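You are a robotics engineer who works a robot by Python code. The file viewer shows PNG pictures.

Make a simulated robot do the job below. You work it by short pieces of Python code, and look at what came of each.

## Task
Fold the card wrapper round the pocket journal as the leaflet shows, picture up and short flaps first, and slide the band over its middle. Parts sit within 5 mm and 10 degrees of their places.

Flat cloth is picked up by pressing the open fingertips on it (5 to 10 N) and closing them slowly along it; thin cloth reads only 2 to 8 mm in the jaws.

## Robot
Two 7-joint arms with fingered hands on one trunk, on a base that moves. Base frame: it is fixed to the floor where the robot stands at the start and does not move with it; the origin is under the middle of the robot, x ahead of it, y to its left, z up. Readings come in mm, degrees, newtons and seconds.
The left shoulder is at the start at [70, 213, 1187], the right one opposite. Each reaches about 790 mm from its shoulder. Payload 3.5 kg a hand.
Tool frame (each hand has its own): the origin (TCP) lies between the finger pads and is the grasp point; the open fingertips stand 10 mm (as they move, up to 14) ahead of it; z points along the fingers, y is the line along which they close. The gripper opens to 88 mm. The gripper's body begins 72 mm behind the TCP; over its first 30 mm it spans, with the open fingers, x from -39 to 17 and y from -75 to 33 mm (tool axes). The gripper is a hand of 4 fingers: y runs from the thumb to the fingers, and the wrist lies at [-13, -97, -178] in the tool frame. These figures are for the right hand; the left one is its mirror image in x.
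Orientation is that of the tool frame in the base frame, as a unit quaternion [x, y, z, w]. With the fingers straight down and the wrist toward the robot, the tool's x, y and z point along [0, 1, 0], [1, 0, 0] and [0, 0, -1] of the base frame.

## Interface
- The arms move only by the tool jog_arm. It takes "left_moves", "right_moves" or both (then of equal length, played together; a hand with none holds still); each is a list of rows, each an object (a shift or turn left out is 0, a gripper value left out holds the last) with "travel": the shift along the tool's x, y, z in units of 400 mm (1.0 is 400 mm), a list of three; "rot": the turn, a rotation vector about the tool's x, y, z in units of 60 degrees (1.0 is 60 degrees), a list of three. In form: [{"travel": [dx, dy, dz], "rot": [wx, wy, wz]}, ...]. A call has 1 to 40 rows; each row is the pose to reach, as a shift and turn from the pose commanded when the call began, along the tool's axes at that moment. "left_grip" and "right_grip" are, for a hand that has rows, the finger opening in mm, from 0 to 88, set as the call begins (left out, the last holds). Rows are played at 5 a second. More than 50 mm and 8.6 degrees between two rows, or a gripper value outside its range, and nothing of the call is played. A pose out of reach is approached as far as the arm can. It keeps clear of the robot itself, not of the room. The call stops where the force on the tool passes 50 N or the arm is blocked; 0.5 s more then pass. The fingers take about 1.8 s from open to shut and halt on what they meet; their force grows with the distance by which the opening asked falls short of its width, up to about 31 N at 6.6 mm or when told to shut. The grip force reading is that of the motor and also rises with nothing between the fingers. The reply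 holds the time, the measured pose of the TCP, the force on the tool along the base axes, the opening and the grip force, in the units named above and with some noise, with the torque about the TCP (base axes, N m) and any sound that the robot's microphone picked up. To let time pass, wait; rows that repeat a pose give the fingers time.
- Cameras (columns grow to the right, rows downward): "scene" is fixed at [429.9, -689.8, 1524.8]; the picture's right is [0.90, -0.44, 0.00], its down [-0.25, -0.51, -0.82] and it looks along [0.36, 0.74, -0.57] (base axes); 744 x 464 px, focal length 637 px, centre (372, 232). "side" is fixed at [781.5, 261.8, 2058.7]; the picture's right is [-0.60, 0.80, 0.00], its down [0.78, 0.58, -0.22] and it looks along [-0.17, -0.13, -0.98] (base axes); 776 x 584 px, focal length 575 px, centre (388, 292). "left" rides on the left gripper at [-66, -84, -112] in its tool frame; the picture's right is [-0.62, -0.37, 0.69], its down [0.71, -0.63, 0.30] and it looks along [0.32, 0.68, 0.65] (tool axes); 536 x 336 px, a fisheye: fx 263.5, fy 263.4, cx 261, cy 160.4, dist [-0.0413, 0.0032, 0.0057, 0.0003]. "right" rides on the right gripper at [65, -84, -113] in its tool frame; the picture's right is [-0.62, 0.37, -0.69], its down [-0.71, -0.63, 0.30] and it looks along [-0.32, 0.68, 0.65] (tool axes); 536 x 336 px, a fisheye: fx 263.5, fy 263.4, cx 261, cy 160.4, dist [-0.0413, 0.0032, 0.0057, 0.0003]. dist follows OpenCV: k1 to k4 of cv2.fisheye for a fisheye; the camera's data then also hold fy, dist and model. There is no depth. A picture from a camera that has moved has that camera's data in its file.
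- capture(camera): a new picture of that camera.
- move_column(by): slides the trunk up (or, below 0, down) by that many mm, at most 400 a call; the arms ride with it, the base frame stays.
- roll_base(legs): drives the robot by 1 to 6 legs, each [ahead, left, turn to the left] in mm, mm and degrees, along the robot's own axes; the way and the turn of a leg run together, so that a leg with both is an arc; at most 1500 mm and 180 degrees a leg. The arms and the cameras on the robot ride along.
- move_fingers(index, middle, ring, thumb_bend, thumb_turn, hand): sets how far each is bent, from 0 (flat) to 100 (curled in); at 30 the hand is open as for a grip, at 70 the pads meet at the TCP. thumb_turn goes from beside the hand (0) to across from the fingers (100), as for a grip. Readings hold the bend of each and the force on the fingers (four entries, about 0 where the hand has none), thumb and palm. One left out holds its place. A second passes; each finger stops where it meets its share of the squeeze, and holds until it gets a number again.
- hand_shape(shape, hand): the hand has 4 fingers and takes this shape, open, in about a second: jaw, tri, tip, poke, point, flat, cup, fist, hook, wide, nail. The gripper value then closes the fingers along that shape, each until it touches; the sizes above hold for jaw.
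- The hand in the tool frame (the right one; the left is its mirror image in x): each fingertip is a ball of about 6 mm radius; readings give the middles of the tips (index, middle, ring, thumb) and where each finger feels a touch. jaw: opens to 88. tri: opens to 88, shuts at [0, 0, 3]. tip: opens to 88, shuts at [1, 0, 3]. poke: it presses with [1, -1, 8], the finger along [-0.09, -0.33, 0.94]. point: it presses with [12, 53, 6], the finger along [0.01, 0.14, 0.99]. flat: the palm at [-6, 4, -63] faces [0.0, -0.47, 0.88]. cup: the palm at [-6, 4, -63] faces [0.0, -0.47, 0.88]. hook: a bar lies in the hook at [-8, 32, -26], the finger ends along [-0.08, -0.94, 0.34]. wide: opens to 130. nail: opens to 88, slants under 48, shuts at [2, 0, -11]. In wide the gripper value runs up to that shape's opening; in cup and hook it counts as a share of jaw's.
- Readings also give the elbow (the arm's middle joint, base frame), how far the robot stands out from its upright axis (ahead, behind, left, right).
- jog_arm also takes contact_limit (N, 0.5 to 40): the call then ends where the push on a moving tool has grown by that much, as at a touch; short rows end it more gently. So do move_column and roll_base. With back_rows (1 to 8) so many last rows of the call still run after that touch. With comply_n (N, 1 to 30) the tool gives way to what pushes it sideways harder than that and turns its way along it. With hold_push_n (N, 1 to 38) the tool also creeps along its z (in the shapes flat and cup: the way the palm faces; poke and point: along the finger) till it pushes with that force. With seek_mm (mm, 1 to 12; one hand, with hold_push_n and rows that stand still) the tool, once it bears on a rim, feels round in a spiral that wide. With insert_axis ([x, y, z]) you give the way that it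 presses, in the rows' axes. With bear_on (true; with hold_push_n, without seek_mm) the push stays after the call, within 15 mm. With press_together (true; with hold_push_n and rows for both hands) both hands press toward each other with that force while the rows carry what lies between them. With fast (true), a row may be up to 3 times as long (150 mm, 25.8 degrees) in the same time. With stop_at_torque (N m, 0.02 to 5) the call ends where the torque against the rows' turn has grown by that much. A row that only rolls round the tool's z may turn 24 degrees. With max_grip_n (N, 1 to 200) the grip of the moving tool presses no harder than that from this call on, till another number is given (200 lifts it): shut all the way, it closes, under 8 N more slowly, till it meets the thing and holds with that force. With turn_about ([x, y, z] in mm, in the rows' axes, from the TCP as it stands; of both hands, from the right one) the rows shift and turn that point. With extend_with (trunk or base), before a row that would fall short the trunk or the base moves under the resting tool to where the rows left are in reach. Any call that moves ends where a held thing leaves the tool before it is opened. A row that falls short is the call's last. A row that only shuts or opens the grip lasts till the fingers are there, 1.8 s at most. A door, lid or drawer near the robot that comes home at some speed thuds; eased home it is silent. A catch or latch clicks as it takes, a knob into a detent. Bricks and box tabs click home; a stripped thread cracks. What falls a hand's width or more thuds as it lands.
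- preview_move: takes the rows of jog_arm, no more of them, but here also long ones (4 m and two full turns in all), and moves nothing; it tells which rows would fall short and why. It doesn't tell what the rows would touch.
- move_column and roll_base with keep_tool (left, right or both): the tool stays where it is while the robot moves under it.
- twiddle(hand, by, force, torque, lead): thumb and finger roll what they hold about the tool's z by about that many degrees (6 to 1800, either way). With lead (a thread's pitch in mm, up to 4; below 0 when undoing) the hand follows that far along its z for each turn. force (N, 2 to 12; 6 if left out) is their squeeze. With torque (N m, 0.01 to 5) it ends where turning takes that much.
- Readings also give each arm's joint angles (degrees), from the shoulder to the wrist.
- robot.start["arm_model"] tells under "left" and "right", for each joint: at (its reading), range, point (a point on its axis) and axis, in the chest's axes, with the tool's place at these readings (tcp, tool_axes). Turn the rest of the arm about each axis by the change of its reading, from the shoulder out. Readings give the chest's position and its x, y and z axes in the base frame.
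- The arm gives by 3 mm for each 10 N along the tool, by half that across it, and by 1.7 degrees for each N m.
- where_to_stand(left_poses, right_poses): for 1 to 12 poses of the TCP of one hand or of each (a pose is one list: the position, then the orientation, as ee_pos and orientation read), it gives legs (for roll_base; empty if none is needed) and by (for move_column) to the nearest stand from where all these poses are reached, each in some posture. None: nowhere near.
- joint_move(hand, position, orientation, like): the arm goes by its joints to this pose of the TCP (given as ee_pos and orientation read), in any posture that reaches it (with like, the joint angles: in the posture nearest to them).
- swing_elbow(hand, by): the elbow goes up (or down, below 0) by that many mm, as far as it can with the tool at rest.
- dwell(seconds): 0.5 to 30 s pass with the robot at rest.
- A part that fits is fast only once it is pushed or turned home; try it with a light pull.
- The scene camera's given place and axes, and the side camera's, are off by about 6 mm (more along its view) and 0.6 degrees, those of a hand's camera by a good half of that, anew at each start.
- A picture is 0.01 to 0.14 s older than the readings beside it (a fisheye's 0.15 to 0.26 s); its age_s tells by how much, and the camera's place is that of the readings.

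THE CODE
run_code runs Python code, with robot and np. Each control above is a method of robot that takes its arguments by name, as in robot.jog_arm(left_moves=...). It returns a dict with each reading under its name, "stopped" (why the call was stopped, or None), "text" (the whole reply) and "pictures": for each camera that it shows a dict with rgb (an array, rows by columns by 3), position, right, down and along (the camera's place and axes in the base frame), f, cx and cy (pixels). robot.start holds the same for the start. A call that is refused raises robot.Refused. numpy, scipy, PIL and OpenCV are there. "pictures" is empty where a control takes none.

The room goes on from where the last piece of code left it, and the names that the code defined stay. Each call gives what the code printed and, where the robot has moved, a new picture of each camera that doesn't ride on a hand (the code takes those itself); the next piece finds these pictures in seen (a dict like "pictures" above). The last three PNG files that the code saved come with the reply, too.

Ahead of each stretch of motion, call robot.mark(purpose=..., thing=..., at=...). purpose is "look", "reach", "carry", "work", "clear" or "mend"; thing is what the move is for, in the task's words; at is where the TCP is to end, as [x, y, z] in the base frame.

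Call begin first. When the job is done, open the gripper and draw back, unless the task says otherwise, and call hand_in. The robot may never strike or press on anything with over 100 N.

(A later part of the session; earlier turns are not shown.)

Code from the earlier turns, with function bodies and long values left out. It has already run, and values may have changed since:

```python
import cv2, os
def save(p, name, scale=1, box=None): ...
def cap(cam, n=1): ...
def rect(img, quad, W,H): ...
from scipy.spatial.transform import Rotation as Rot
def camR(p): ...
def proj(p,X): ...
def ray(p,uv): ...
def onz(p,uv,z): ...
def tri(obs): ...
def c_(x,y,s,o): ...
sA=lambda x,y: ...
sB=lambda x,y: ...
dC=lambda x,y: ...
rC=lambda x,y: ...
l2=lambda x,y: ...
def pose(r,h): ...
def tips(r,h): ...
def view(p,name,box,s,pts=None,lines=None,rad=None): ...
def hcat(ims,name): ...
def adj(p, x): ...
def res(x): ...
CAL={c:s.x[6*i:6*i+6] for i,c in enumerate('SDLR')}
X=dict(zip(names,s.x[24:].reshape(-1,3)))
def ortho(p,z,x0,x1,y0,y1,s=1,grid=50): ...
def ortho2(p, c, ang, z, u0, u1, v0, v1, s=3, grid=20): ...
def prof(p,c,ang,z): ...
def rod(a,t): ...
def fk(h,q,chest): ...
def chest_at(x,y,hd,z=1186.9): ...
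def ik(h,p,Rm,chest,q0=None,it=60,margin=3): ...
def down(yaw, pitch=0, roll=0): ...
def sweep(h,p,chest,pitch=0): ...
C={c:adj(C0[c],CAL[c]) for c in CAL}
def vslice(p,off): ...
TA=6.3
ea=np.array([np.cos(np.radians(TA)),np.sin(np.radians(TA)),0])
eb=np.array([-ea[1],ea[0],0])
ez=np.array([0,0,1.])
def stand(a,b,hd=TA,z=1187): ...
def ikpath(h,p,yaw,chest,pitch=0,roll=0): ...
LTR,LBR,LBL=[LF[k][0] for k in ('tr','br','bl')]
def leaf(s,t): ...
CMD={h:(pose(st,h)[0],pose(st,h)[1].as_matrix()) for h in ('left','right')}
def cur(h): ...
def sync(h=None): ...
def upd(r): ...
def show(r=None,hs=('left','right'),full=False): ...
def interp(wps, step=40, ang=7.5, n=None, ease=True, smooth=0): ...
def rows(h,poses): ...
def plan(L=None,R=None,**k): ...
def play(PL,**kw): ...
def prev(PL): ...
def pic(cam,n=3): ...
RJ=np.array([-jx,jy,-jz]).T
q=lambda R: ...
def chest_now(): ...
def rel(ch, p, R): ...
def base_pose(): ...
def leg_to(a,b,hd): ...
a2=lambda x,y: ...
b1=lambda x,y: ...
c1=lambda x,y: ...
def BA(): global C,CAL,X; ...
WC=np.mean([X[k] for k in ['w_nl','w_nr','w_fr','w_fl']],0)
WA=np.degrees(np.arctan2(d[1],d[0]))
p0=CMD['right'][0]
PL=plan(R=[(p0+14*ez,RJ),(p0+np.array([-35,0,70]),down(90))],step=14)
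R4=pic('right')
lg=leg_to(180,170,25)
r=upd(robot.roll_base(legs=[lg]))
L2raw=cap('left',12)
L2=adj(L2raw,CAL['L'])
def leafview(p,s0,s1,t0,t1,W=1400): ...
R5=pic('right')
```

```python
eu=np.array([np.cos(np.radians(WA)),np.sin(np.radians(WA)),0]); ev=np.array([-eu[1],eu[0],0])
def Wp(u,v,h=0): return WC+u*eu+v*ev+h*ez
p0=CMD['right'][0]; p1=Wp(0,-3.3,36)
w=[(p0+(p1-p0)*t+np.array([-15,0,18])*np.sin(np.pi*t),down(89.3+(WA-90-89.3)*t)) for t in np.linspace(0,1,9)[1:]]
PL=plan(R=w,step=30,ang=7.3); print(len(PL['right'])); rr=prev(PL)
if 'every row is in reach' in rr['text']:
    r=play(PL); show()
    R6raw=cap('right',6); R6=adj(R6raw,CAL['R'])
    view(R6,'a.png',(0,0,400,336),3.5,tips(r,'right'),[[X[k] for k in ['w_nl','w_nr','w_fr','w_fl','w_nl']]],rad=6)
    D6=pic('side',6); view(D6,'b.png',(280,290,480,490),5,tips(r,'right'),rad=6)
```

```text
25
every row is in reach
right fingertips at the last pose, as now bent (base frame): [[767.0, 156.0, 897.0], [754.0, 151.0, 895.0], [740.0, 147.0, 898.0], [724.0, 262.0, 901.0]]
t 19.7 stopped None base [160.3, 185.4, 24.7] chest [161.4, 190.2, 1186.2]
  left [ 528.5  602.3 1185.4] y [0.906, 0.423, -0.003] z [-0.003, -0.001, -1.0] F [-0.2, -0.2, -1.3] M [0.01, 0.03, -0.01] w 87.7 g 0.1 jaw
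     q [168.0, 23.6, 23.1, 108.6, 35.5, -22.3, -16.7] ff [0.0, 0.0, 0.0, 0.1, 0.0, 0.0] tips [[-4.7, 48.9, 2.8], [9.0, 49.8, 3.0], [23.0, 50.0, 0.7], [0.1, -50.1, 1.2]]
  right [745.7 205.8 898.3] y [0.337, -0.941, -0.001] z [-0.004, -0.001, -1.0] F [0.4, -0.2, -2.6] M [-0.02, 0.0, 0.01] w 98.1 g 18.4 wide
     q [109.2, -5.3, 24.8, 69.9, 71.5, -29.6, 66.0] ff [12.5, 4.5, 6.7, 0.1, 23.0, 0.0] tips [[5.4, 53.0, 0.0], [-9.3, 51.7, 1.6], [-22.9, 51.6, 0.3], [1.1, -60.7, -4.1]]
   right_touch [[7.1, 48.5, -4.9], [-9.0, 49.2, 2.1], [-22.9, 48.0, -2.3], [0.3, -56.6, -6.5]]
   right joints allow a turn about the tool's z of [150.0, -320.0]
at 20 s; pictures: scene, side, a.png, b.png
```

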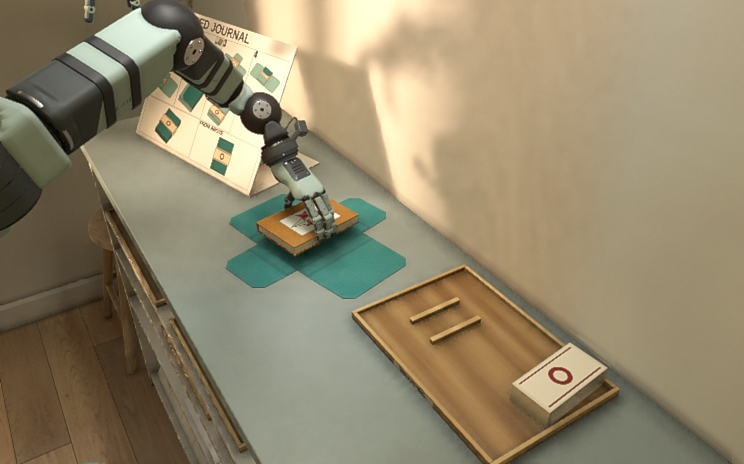

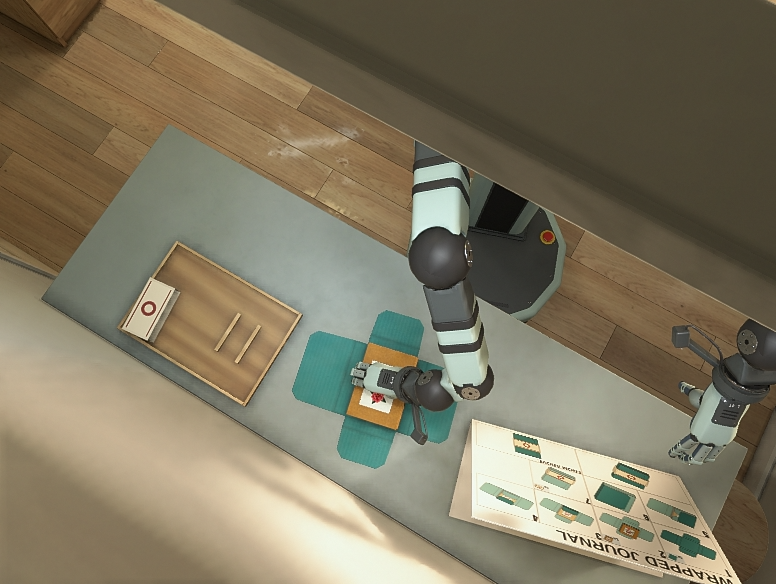

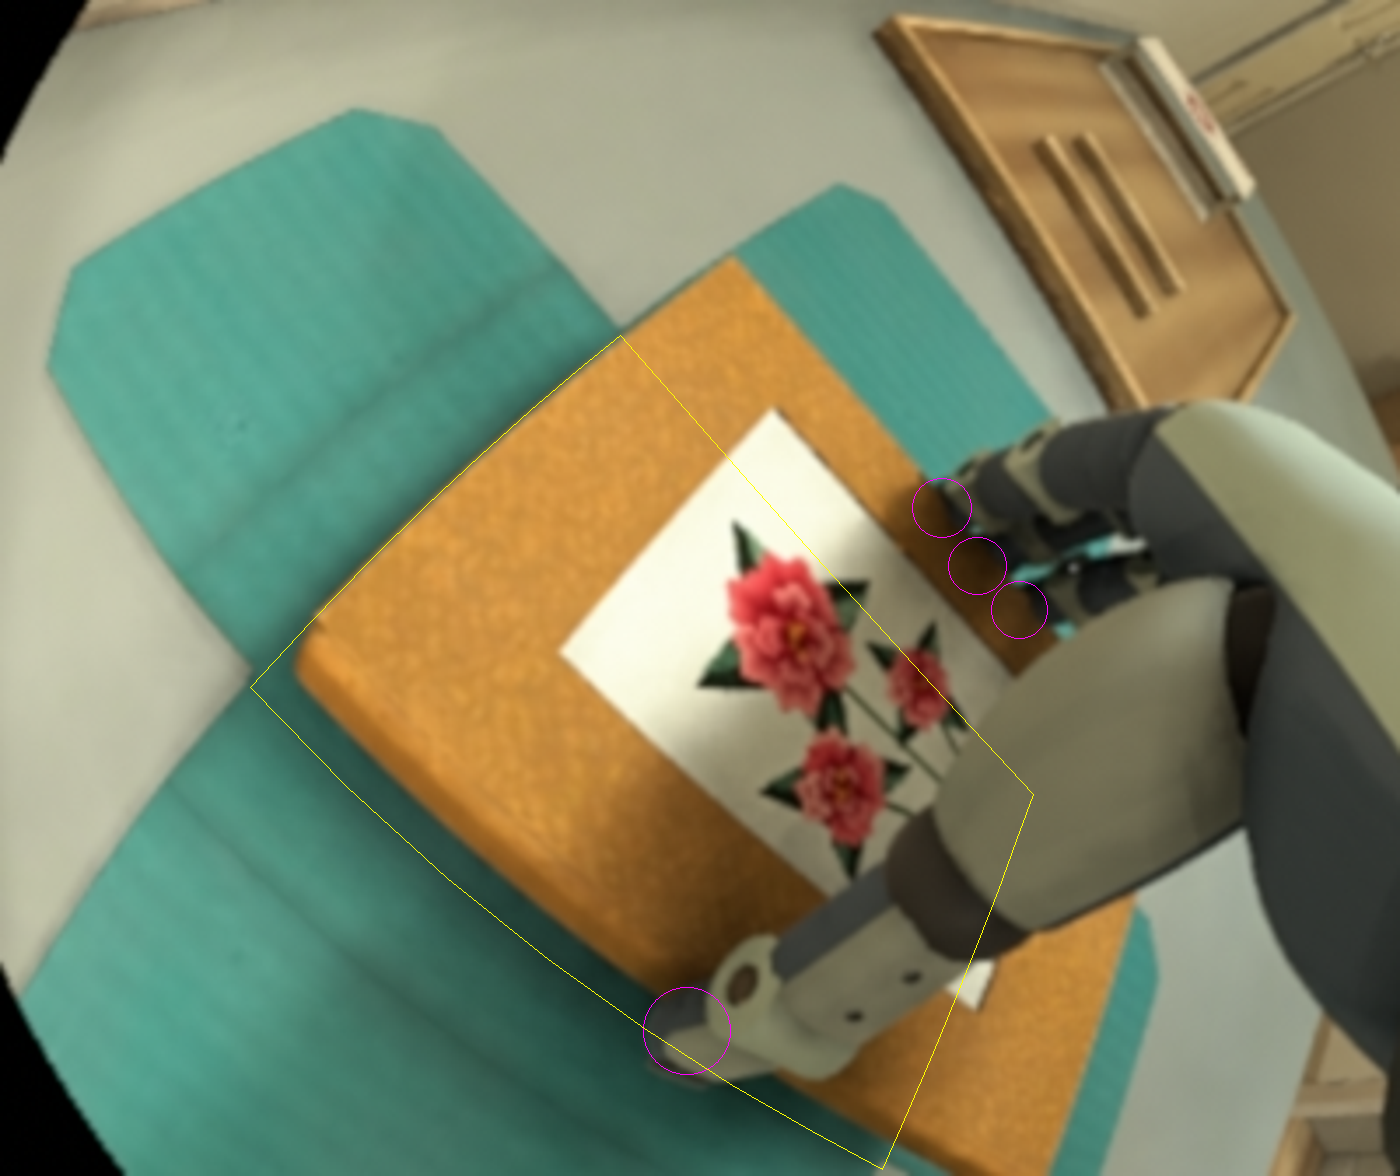

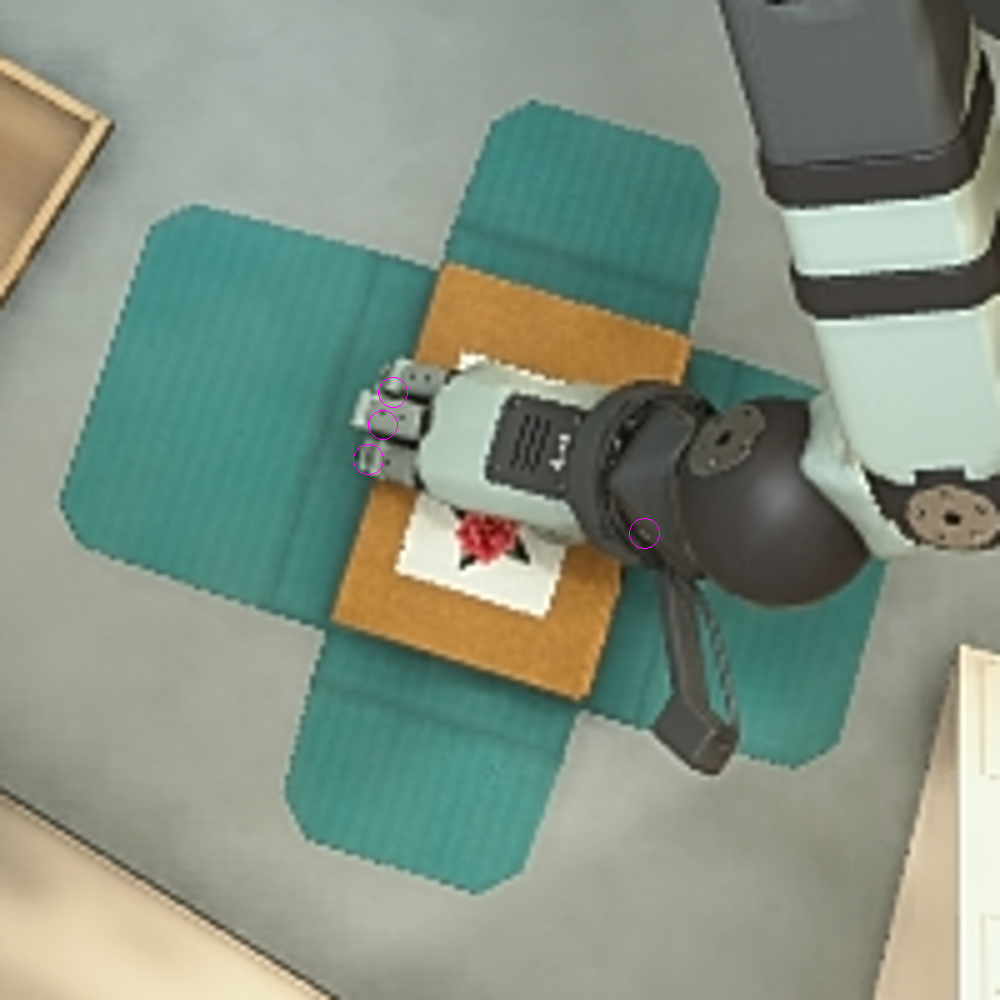

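```python
def toW(P): d=np.array(P)-WC; return np.stack([d@eu,d@ev,d@ez],-1)
d6=lambda x,y:c_(x,y,5,(280,290)); h6=lambda x,y:c_(x,y,3.5,(0,0))
for n,a,b in [('j fr',d6(331,619),h6(734,256)),('j fl',d6(586,699),h6(312,622)),('p fr',d6(395,571),h6(774,408)),('p fl',d6(546,618),h6(559,652)),('w fr',d6(326,629),h6(621,328)),('w fl',d6(580,710),h6(252,671))]:
    P,e=tri([(D6,a),(R6,b)]); print(n,toW(P),e, 'D on z',toW(onz(D6,a,P[2])),'R on z',toW(onz(R6,b,P[2])))
for n,a in [('nr',d6(443,262)),('nl',d6(691,337)),('fl',d6(586,699)),('fr',d6(331,619))]: print(n,toW(onz(D6,a,906)))
for n,b in [('w fr',h6(621,328)),('w fl',h6(252,671))]: print(n,toW(onz(R6,b,WC[2])))
for k in ['w_nl','w_nr','w_fr','w_fl']: print(k,toW(X[k]))
print(toW(cur('right')[0]),toW(CMD['right'][0]), toW(R6raw['position']-cur('right')[1]@np.array([65,-84,-113])))
S6=pic('scene',6); view(S6,'a.png',(240,180,380,280),8)
```

```text
j fr [ 72.  -49.7  42.3] [[-0.1, 0.3], [0.7, 0.7]] D on z [ 71.3 -49.7  42.3] R on z [ 72.6 -49.6  42.3]
j fl [71.8 54.8 55.4] [[-0.0, 0.3], [1.1, 0.8]] D on z [71.3 54.7 55.4] R on z [72.3 54.9 55.4]
p fr [ 46.9 -31.3  42.1] [[-0.1, 0.3], [0.5, 0.8]] D on z [ 46.4 -31.2  42.1] R on z [ 47.5 -31.4  42.1]
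p fl [47.3 30.7 44.5] [[-0.3, 0.4], [1.0, 1.7]] D on z [46.4 31.  44.5] R on z [48.2 30.5 44.5]
w fr [ 77.4 -53.3   3. ] [[-0.1, 0.5], [1.0, 1.0]] D on z [ 76.3 -53.4   3. ] R on z [ 78.4 -53.2   3. ]
w fl [77.2 54.4 11.8] [[0.0, 0.2], [0.7, 0.4]] D on z [76.7 54.3 11.8] R on z [77.6 54.6 11.8]
nr [-75.6 -49.3  44.8]
nl [-75.6  54.5  44.8]
fl [71.5 54.8 44.8]
fr [ 71.3 -49.5  44.8]
w fr [ 78.7 -56.    0. ]
w fl [78.7 52.2  0. ]
w_nl [-77.5  53.8  -0. ]
w_nr [-77.  -53.8   0. ]
w_fr [ 77.5 -54.3  -0. ]
w_fl [77.1 54.3  0. ]
[ 2.5 -1.9 37.1] [ 0.  -3.3 36. ] [ 0.7 -2.4 35.7]
at 20 s; pictures: a.png
```

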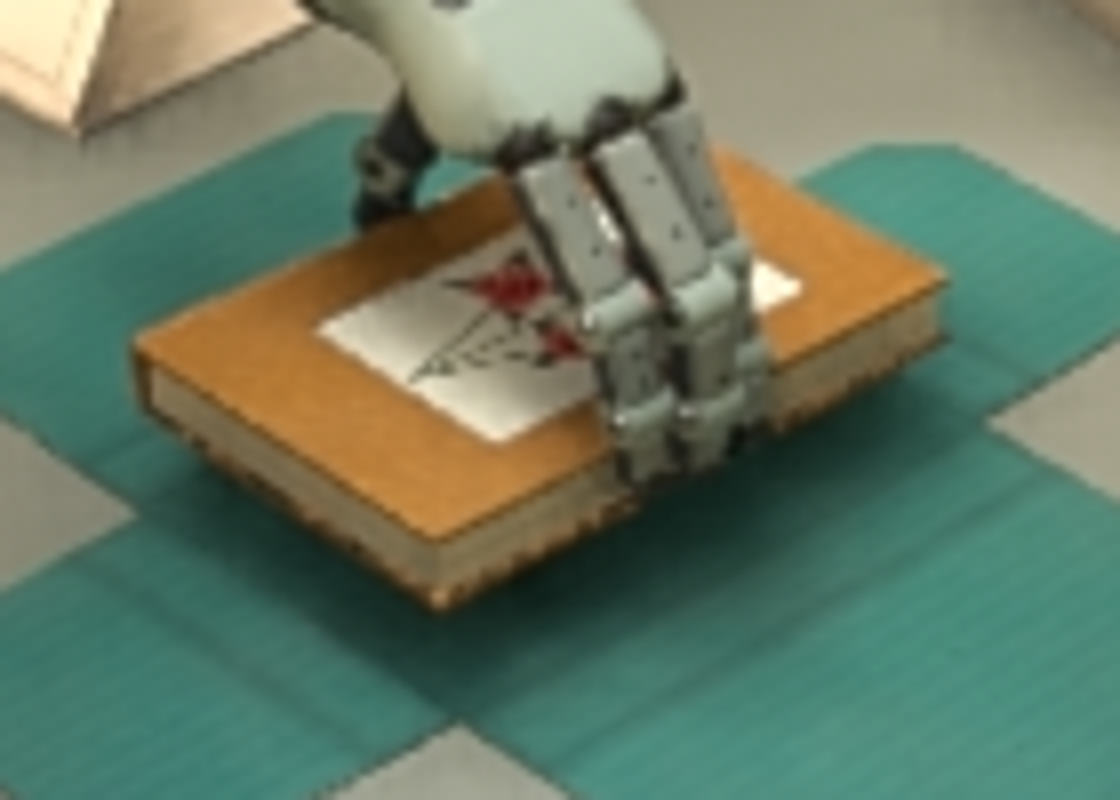

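```python
s6=lambda x,y:c_(x,y,8,(240,180))
Q=[]
for n,a,b in [('nl',s6(133,343),d6(691,337)),('nr',s6(440,541),d6(443,262)),('fr',s6(951,279),d6(331,619)),('fl',s6(728,148),d6(586,699))]:
    P,e=tri([(S6,a),(D6,b)]); Q.append(toW(P)); print(n,toW(P),e)
Q=np.array(Q); print(Q.mean(0))
P=Wp(*Q[1]); 
for t in (16,18,20): print(t,(proj(S6,P-t*ez)[0]-(240,180))*8)
for n,b in [('nl',s6(136,514)),('nr',s6(458,722)),('fr',s6(987,421))]: print(n,toW(onz(S6,b,WC[2])))
for n,b in [('fr',d6(326,629)),('fl',d6(580,710))]: print(n,toW(onz(D6,b,WC[2])))
```

```text
nl [-75.2  54.2  44.1] [[-0.3, -0.0], [-0.2, 0.2]]
nr [-75.6 -49.5  43.9] [[-0.1, 0.0], [-0.0, 0.0]]
fr [ 71.4 -49.9  39.8] [[-0.0, 0.0], [-0.0, 0.0]]
fl [79.7 48.1 27.9] [[-5.6, 0.2], [-4.6, 2.9]]
[ 0.1  0.7 38.9]
16 [444.6 603.9]
18 [445.2 611.7]
20 [445.9 619.4]
nl [-78.6  55.    0. ]
nr [-77.4 -53.1   0. ]
fr [ 78.5 -53.8   0. ]
fr [ 76.3 -53.6   0. ]
fl [77.  54.5  0. ]
at 20 s; pictures: none, as the robot has not moved
```

```python
Rp=Rot.from_rotvec(-ev*np.radians(0.8)).as_matrix()@CMD['right'][1]
r=play(plan(R=[(Wp(1.9,-5.6,24),Rp),(Wp(1.9,-5.6,16),Rp)],step=8))
r=play(plan(R=[(Wp(1.9,-5.6,8),Rp)],step=2,ease=False),contact_limit=3); show(hs=['right']); print(toW(cur('right')[0]))
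D7=pic('side',6); S7=pic('scene',6)
hcat([ortho2(D7,WC,WA,WC[2]+18,-110,110,-90,90,4,10)[0],ortho2(S7,WC,WA,WC[2]+18,-110,110,-90,90,4,10)[0]],'a.png')
```

```text
t 22.3 stopped stopped in row 4 (right hand): the force on the tool changed by as much as was asked; the commanded pose now lies on the row's line, as far along as the tool got base [160.3, 185.4, 24.7] chest [161.1, 190.2, 1186.2]
  right [746.5 203.  874.1] y [0.341, -0.94, 0.0] z [0.013, 0.004, -1.0] F [-0.1, 0.0, -1.6] M [-0.08, -0.02, 0.0] w 98.1 g 17.8 wide
     q [105.9, -5.0, 24.2, 68.6, 69.7, -27.1, 67.9] ff [12.5, 5.3, 6.6, 0.0, 23.3, 0.1] tips [[5.4, 53.0, 0.0], [-9.3, 51.7, 1.6], [-22.9, 51.6, 0.3], [1.1, -60.7, -4.1]]
   right_touch [[4.4, 49.4, -4.9], [-8.8, 48.3, 1.6], [-23.5, 48.2, -2.6], [0.9, -56.3, -5.9]]
   right joints allow a turn about the tool's z of [160.0, -330.0]
   stopped in row 4 (right hand) the force on the tool changed by as much as was asked; the commanded pose now lies on the row's line, as far along as the tool got
[ 2.3 -4.8 12.9]
at 22 s; pictures: scene, side, a.png
```

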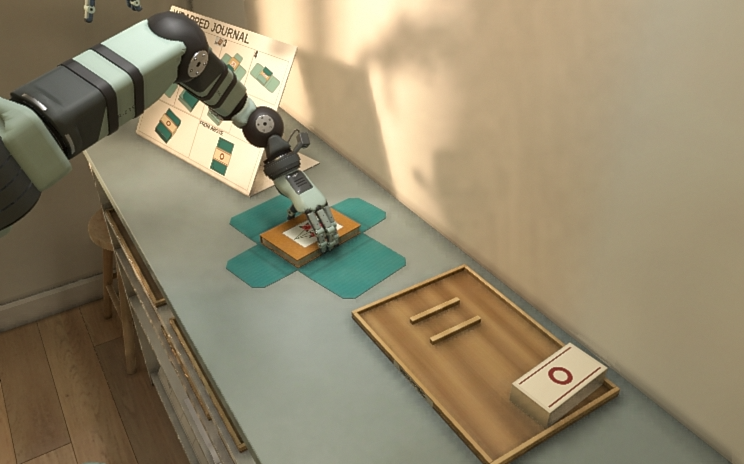

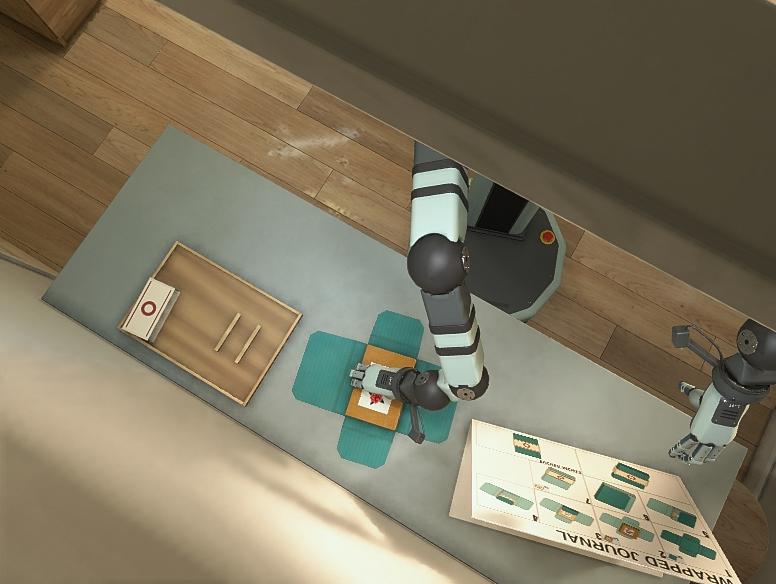

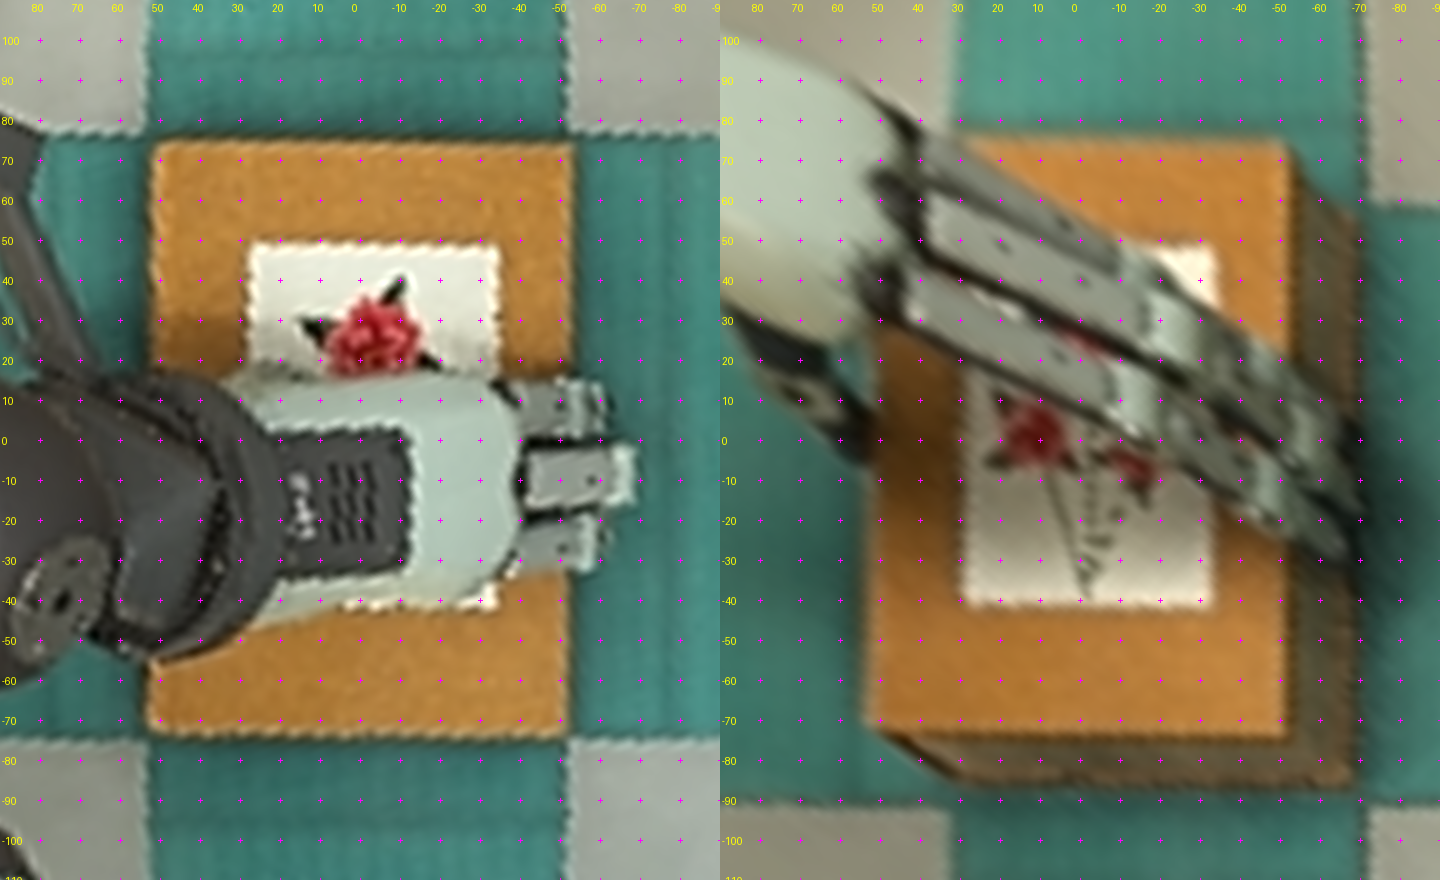

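```python
def Tp(a,b,h=0): return a*ea+b*eb+(WC[2]+h)*ez
def toT(P): P=np.array(P); return np.stack([P@ea,P@eb,P[...,2]-WC[2]],-1)
OUT=np.array([(-77.3,53),(-143,51),(-157.5,36),(-157.5,-36),(-143,-51),(-77.3,-53),(-77.3,-56),(-73,-161),(-59,-175),(59,-175),(73,-161),(77.3,-56),(77.3,-53),(143,-51),(157.5,-36),(157.5,36),(143,51),(77.3,53),(77.3,56),(73,144),(59,158.4),(-59,158.4),(-73,144),(-77.3,56)])
def outline(c,ang):
    M=rod([0,0,1],np.radians(ang)); return np.c_[OUT,np.zeros(len(OUT))]@M.T+c
print(toT(WC),toT(X['t_nl']),toT(X['t_fl']),toT(LBR),toT(LBL))
# table edge
for uv in [(168,125),(745,447)]: print(toT(onz(C['D'],uv,WC[2]-.8)))
def dragpath(t,a1=548,b1=0):
    P0=toT(WC)[:2]; P1=np.array([610,105.]); P2=np.array([a1,b1])
    p=(1-t)**2*P0+2*t*(1-t)*P1+t*t*P2
    return Tp(*p),WA+(TA-WA)*min(1,t*1.0)
tray=np.float32([(714,-96),(934,-96),(934,-420),(714,-420)])
for t in np.linspace(0,1,11):
    c,an=dragpath(t); o=toT(outline(c,an))[:,:2].astype('f4'); print(round(t,1),toT(c)[:2],round(cv2.pointPolygonTest(o,(714.,-96.),True),1),end=' | ')
print()
for ch in [chest_now(),stand(110,170,25),stand(110,130,25)]:
    w=[rel(ch,dragpath(t)[0],down(dragpath(t)[1]-90)) for t in np.linspace(0,1,11)]
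    prev({'right':w})
```

```text
[760.9 124.    0. ] [714.6 -95.2  12.7] [933.8 -93.8  12.8] [726.  318.4  -1.9] [612.3 725.3   2. ]
[ 498.5 -596.4   -0.8]
[493.8 813.2  -0.8]
0.0 [760.9 124. ] -46.7 | 0.1 [731.6 119.3] -32.0 | 0.2 [704.1 113. ] -32.1 | 0.3 [678.4 104.9] -29.0 | 0.4 [654.4  95. ] -22.5 | 0.5 [632.2  83.5] -12.9 | 0.6 [611.8  70.2] -19.2 | 0.7 [593.2  55.3] -36.7 | 0.8 [576.4  38.6] -57.3 | 0.9 [561.3  20.1] -69.1 | 1.0 [548.  -0.] -50.5 | 
every row is in reach
right fingertips at the last pose, as now bent (base frame): [[555.0, 8.0, 861.0], [541.0, 7.0, 859.0], [527.0, 6.0, 861.0], [539.0, 120.0, 865.0]]
every row is in reach
right fingertips at the last pose, as now bent (base frame): [[626.0, 17.0, 860.0], [612.0, 16.0, 858.0], [598.0, 15.0, 860.0], [609.0, 130.0, 864.0]]
every row is in reach
right fingertips at the last pose, as now bent (base frame): [[621.0, 57.0, 860.0], [607.0, 56.0, 858.0], [593.0, 55.0, 860.0], [605.0, 169.0, 864.0]]
at 22 s; pictures: scene, side
```

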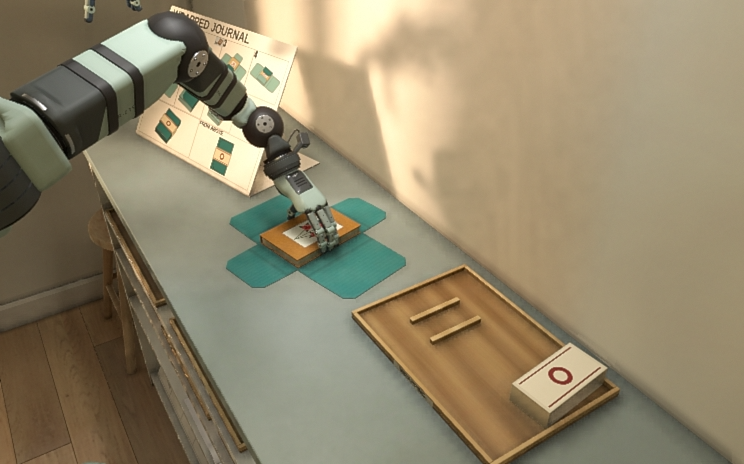

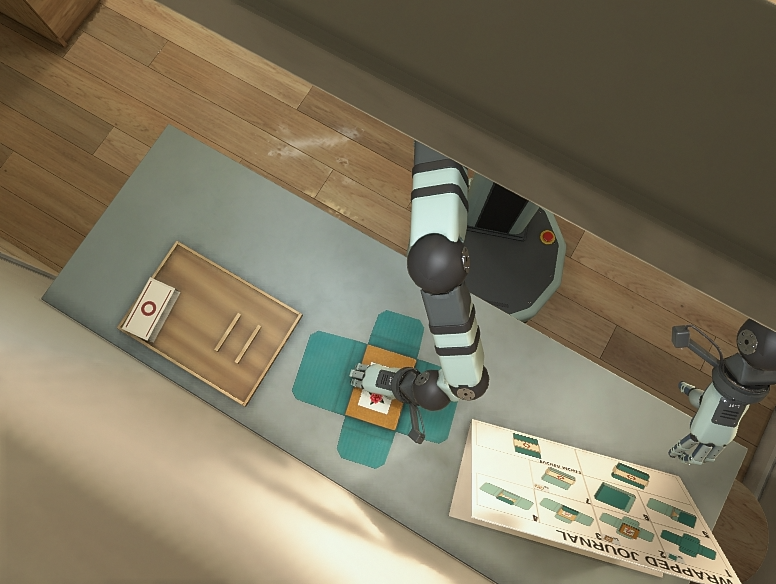

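```python
robot.mark(purpose='reach',thing='card wrapper',at=Wp(0,0,-2).round().tolist())
Rd=down(WA-90); p=Wp(1.9,-5.4,11)
r=play({'right':[(p,Rd)]})
r=play({'right':[(p,Rd),(p,Rd),(Wp(1.5,-4,10),Rd),(Wp(1,-2,7),Rd),(Wp(1,0,3),Rd)]},right_grip=126); show(hs=['right'])
r=play(plan(R=[(Wp(1,0,-8),Rd)],step=2,ease=False),contact_limit=4); show(hs=['right']); print(toW(cur('right')[0]))
D7=pic('side',6); S7=pic('scene',6)
hcat([ortho2(D7,WC,WA,WC[2]+18,-110,110,-90,90,4,10)[0],view(S7,None,(260,180,370,280),8)],'a.png')
```

```text
t 26.2 stopped None base [160.3, 185.4, 24.7] chest [162.4, 188.9, 1185.6]
  right [743.6 207.5 864.5] y [0.341, -0.94, 0.008] z [0.001, -0.008, -1.0] F [0.1, 0.8, -0.2] M [-0.02, -0.01, 0.01] w 125.9 g 0.0 wide
     q [103.9, -6.5, 23.5, 66.2, 69.9, -28.2, 67.5] ff [0.0, 0.0, 0.1, 0.0, 0.1, 0.0] tips [[5.2, 67.9, -11.0], [-9.2, 69.1, -8.6], [-23.8, 69.5, -12.8], [0.1, -69.4, -10.9]]
   right joints allow a turn about the tool's z of [20.0, -330.0]
t 27.8 stopped stopped in row 6 (right hand): the force on the tool changed by as much as was asked; the commanded pose now lies on the row's line, as far along as the tool got base [160.3, 185.4, 24.7] chest [162.2, 189.0, 1185.6]
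  right [743.1 207.4 860.8] y [0.339, -0.941, 0.002] z [0.0, -0.002, -1.0] F [0.2, 2.3, 0.7] M [0.04, -0.02, 0.0] w 126.0 g 0.1 wide
     q [103.1, -6.6, 23.3, 65.4, 69.4, -28.0, 67.6] ff [0.0, 0.1, 0.1, 0.0, 1.8, 0.1] tips [[5.2, 67.9, -11.0], [-9.2, 69.1, -8.6], [-23.8, 69.5, -12.8], [0.1, -69.4, -10.9]]
   right_touch [None, None, None, [-1.7, -47.6, -20.2]]
   right joints allow a turn about the tool's z of [20.0, -330.0]
   stopped in row 6 (right hand) the force on the tool changed by as much as was asked; the commanded pose now lies on the row's line, as far along as the tool got
[ 0.6  0.5 -0.4]
at 28 s; pictures: scene, side, a.png
```

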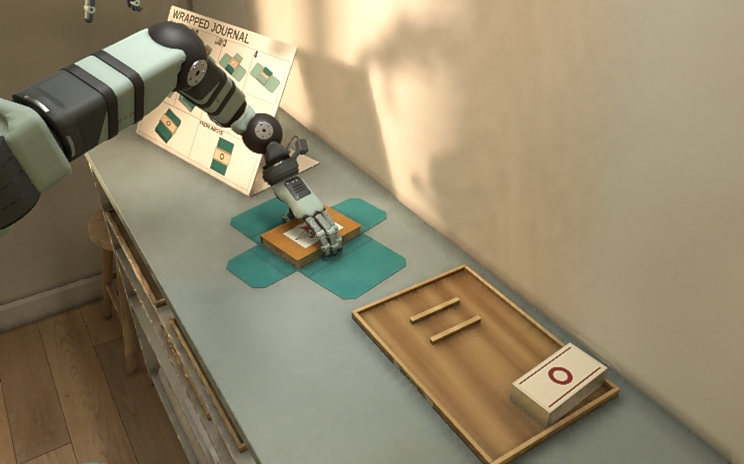

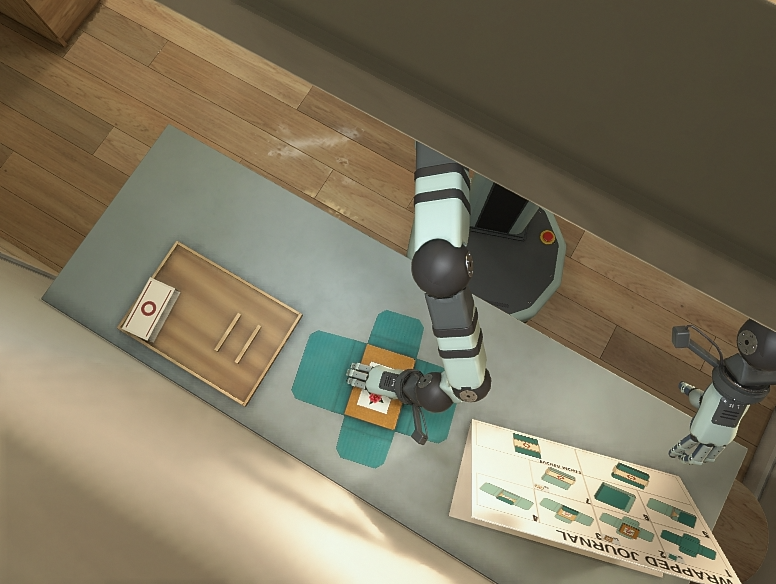

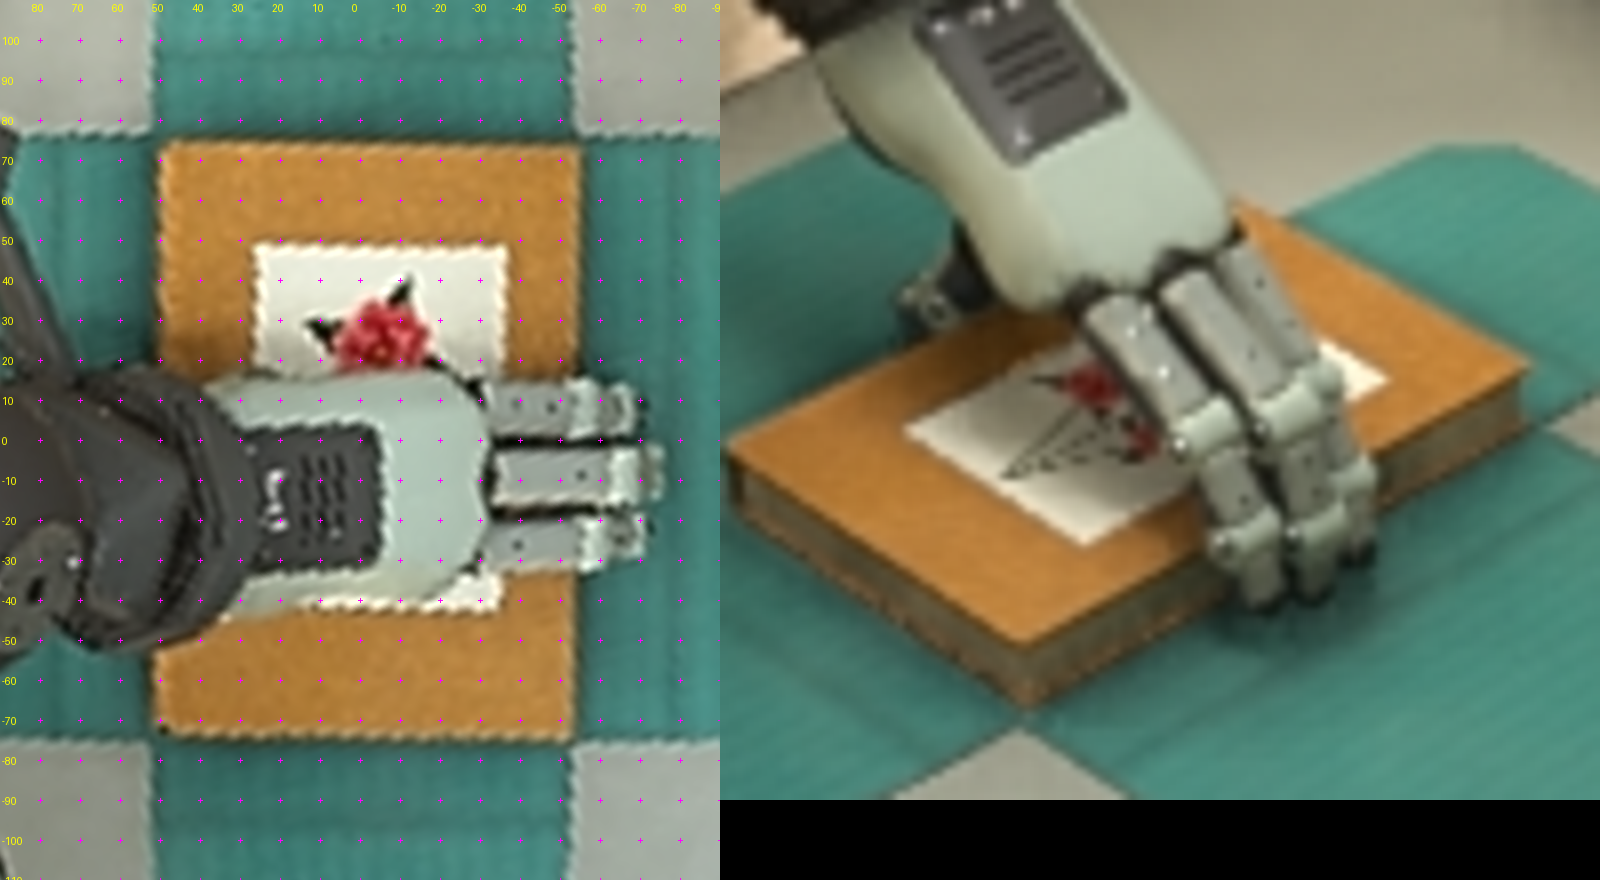

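```python
r=play({'right':[(Wp(1,3,-0.5),Rd),(Wp(1,5,-1.5),Rd)]+[(Wp(1,5,-2.5),Rd)]*4},hold_push_n=8); show(hs=['right']); print(toW(cur('right')[0]))
D7=pic('side',6); S7=pic('scene',6)
hcat([ortho2(D7,WC,WA,WC[2]+18,-110,110,-90,90,4,10)[0],view(S7,None,(260,180,370,280),8)],'a.png')
R7=pic('right'); view(R7,'b.png',(0,0,536,336),2.5,tips(r,'right'),rad=6)
```

```text
t 29.5 stopped None base [160.3, 185.4, 24.7] chest [159.4, 189.8, 1186.9]
  right [742.8 210.8 856.9] y [0.339, -0.941, 0.015] z [0.01, -0.012, -1.0] F [0.6, -0.6, 9.8] M [-0.19, -0.07, 0.05] w 125.1 g 0.1 wide
     q [101.9, -7.7, 22.6, 63.6, 69.8, -28.5, 67.5] ff [2.1, 4.2, 0.1, 0.0, 3.4, 0.1] tips [[5.0, 70.2, -11.6], [-8.5, 69.9, -9.7], [-23.8, 69.5, -12.8], [0.0, -69.7, -11.4]]
   left_mean force [0.03, 0.03, 0.17]
   right_mean force [0.27, -0.1, 7.99]
   right_touch [[6.4, 58.8, -22.2], [-8.5, 73.6, -3.8], None, [-1.4, -46.1, -24.3]]
   right joints allow a turn about the tool's z of [100.0, -330.0]
[ 1.4  3.8 -4.3]
at 30 s; pictures: scene, side, a.png, b.png
```

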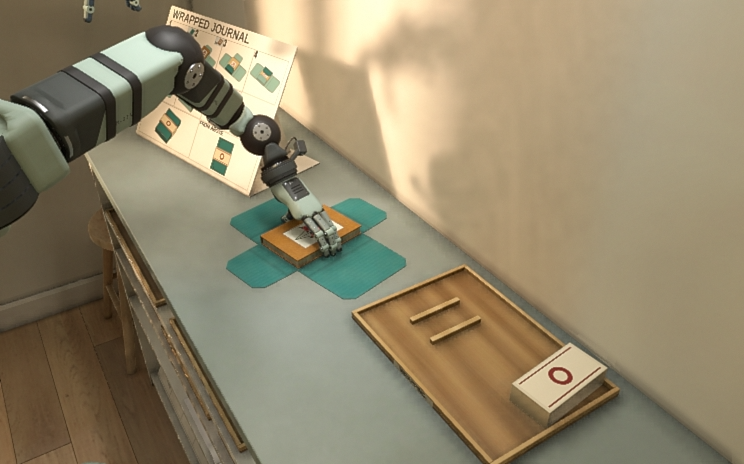

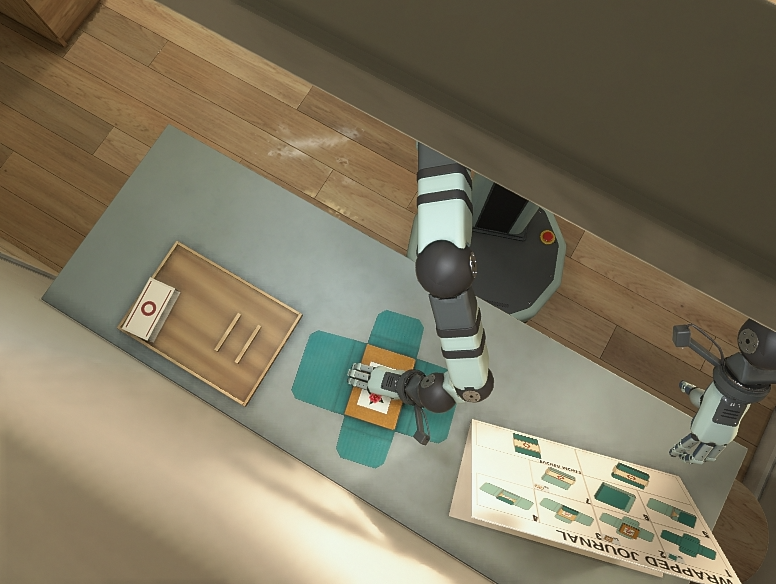

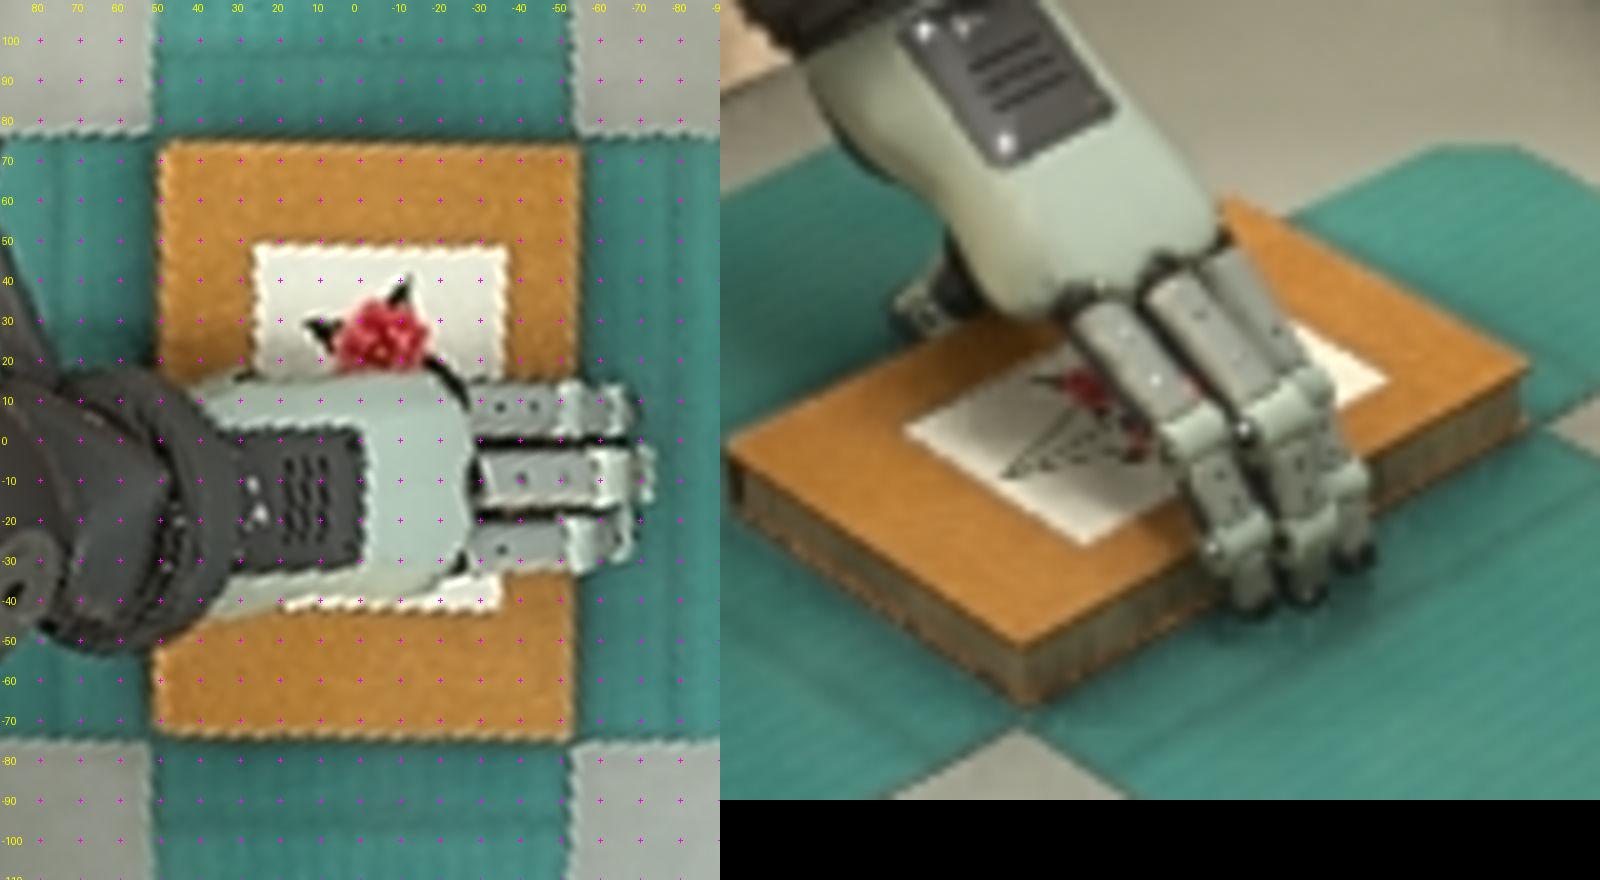

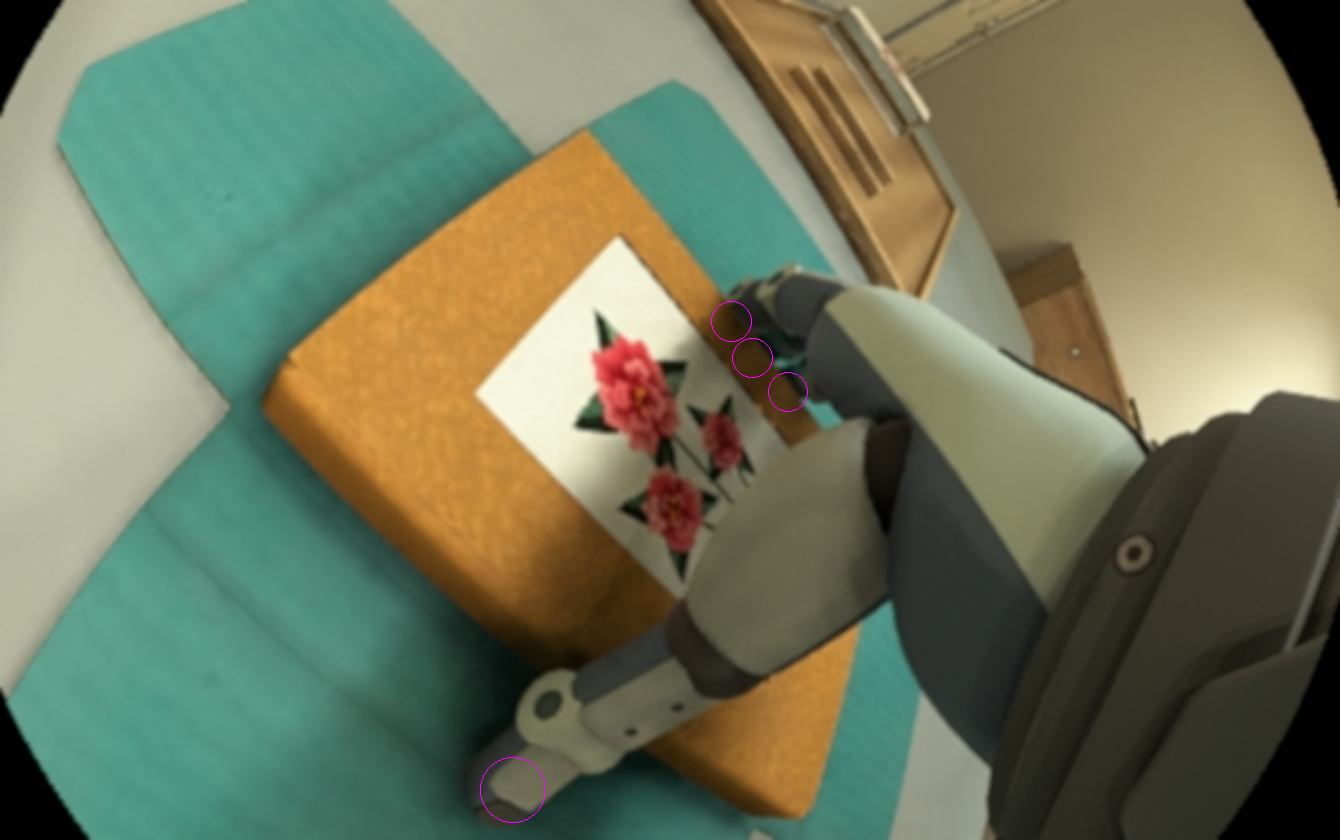

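```python
def dragpath(t,a1=548,b1=0):
    P0=toT(WC)[:2]; P1=np.array([585,115.]); P2=np.array([a1,b1])
    p=(1-t)**2*P0+2*t*(1-t)*P1+t*t*P2
    return Tp(*p),WA+(TA-WA)*t
def dragrows(t0,ts):
    p0,R0=CMD['right']; c0,a0=dragpath(t0); out=[]
    for t in ts:
        c,a=dragpath(t); M=rod([0,0,1],np.radians(a-a0)); out.append((c+M@(p0-c0),M@R0))
    return out
robot.mark(purpose='carry',thing='card wrapper with the journal',at=Tp(548,0,-3).round().tolist())
r=play({'right':dragrows(0,[.01,.03,.06,.09,.11,.12])},hold_push_n=8); show(hs=['right'])
c,a=dragpath(.12)
D7=pic('side',6); hcat([ortho2(D7,c,a,WC[2]+18,-110,110,-90,90,4,10)[0],ortho2(D7,c,a,WC[2],-180,180,-190,190,2.3,20)[0]],'a.png')
```

```text
t 31.2 stopped None base [160.4, 185.4, 24.7] chest [162.0, 188.4, 1186.0]
  right [705.3 201.3 856.8] y [0.312, -0.95, 0.011] z [0.006, -0.009, -1.0] F [2.7, 1.7, 7.4] M [-0.3, -0.04, 0.15] w 125.3 g 0.0 wide
     q [105.7, -4.6, 28.7, 77.2, 71.5, -23.8, 76.6] ff [2.2, 5.2, 0.1, 0.0, 3.2, 0.1] tips [[4.7, 67.7, -10.7], [-9.6, 69.1, -8.8], [-23.8, 69.5, -12.8], [-0.4, -69.0, -11.0]]
   right_touch [[6.1, 59.1, -21.7], [-9.2, 72.8, -4.1], None, [-1.2, -45.9, -23.7]]
   right joints allow a turn about the tool's z of [130.0, -310.0]
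at 31 s; pictures: scene, side, a.png
```

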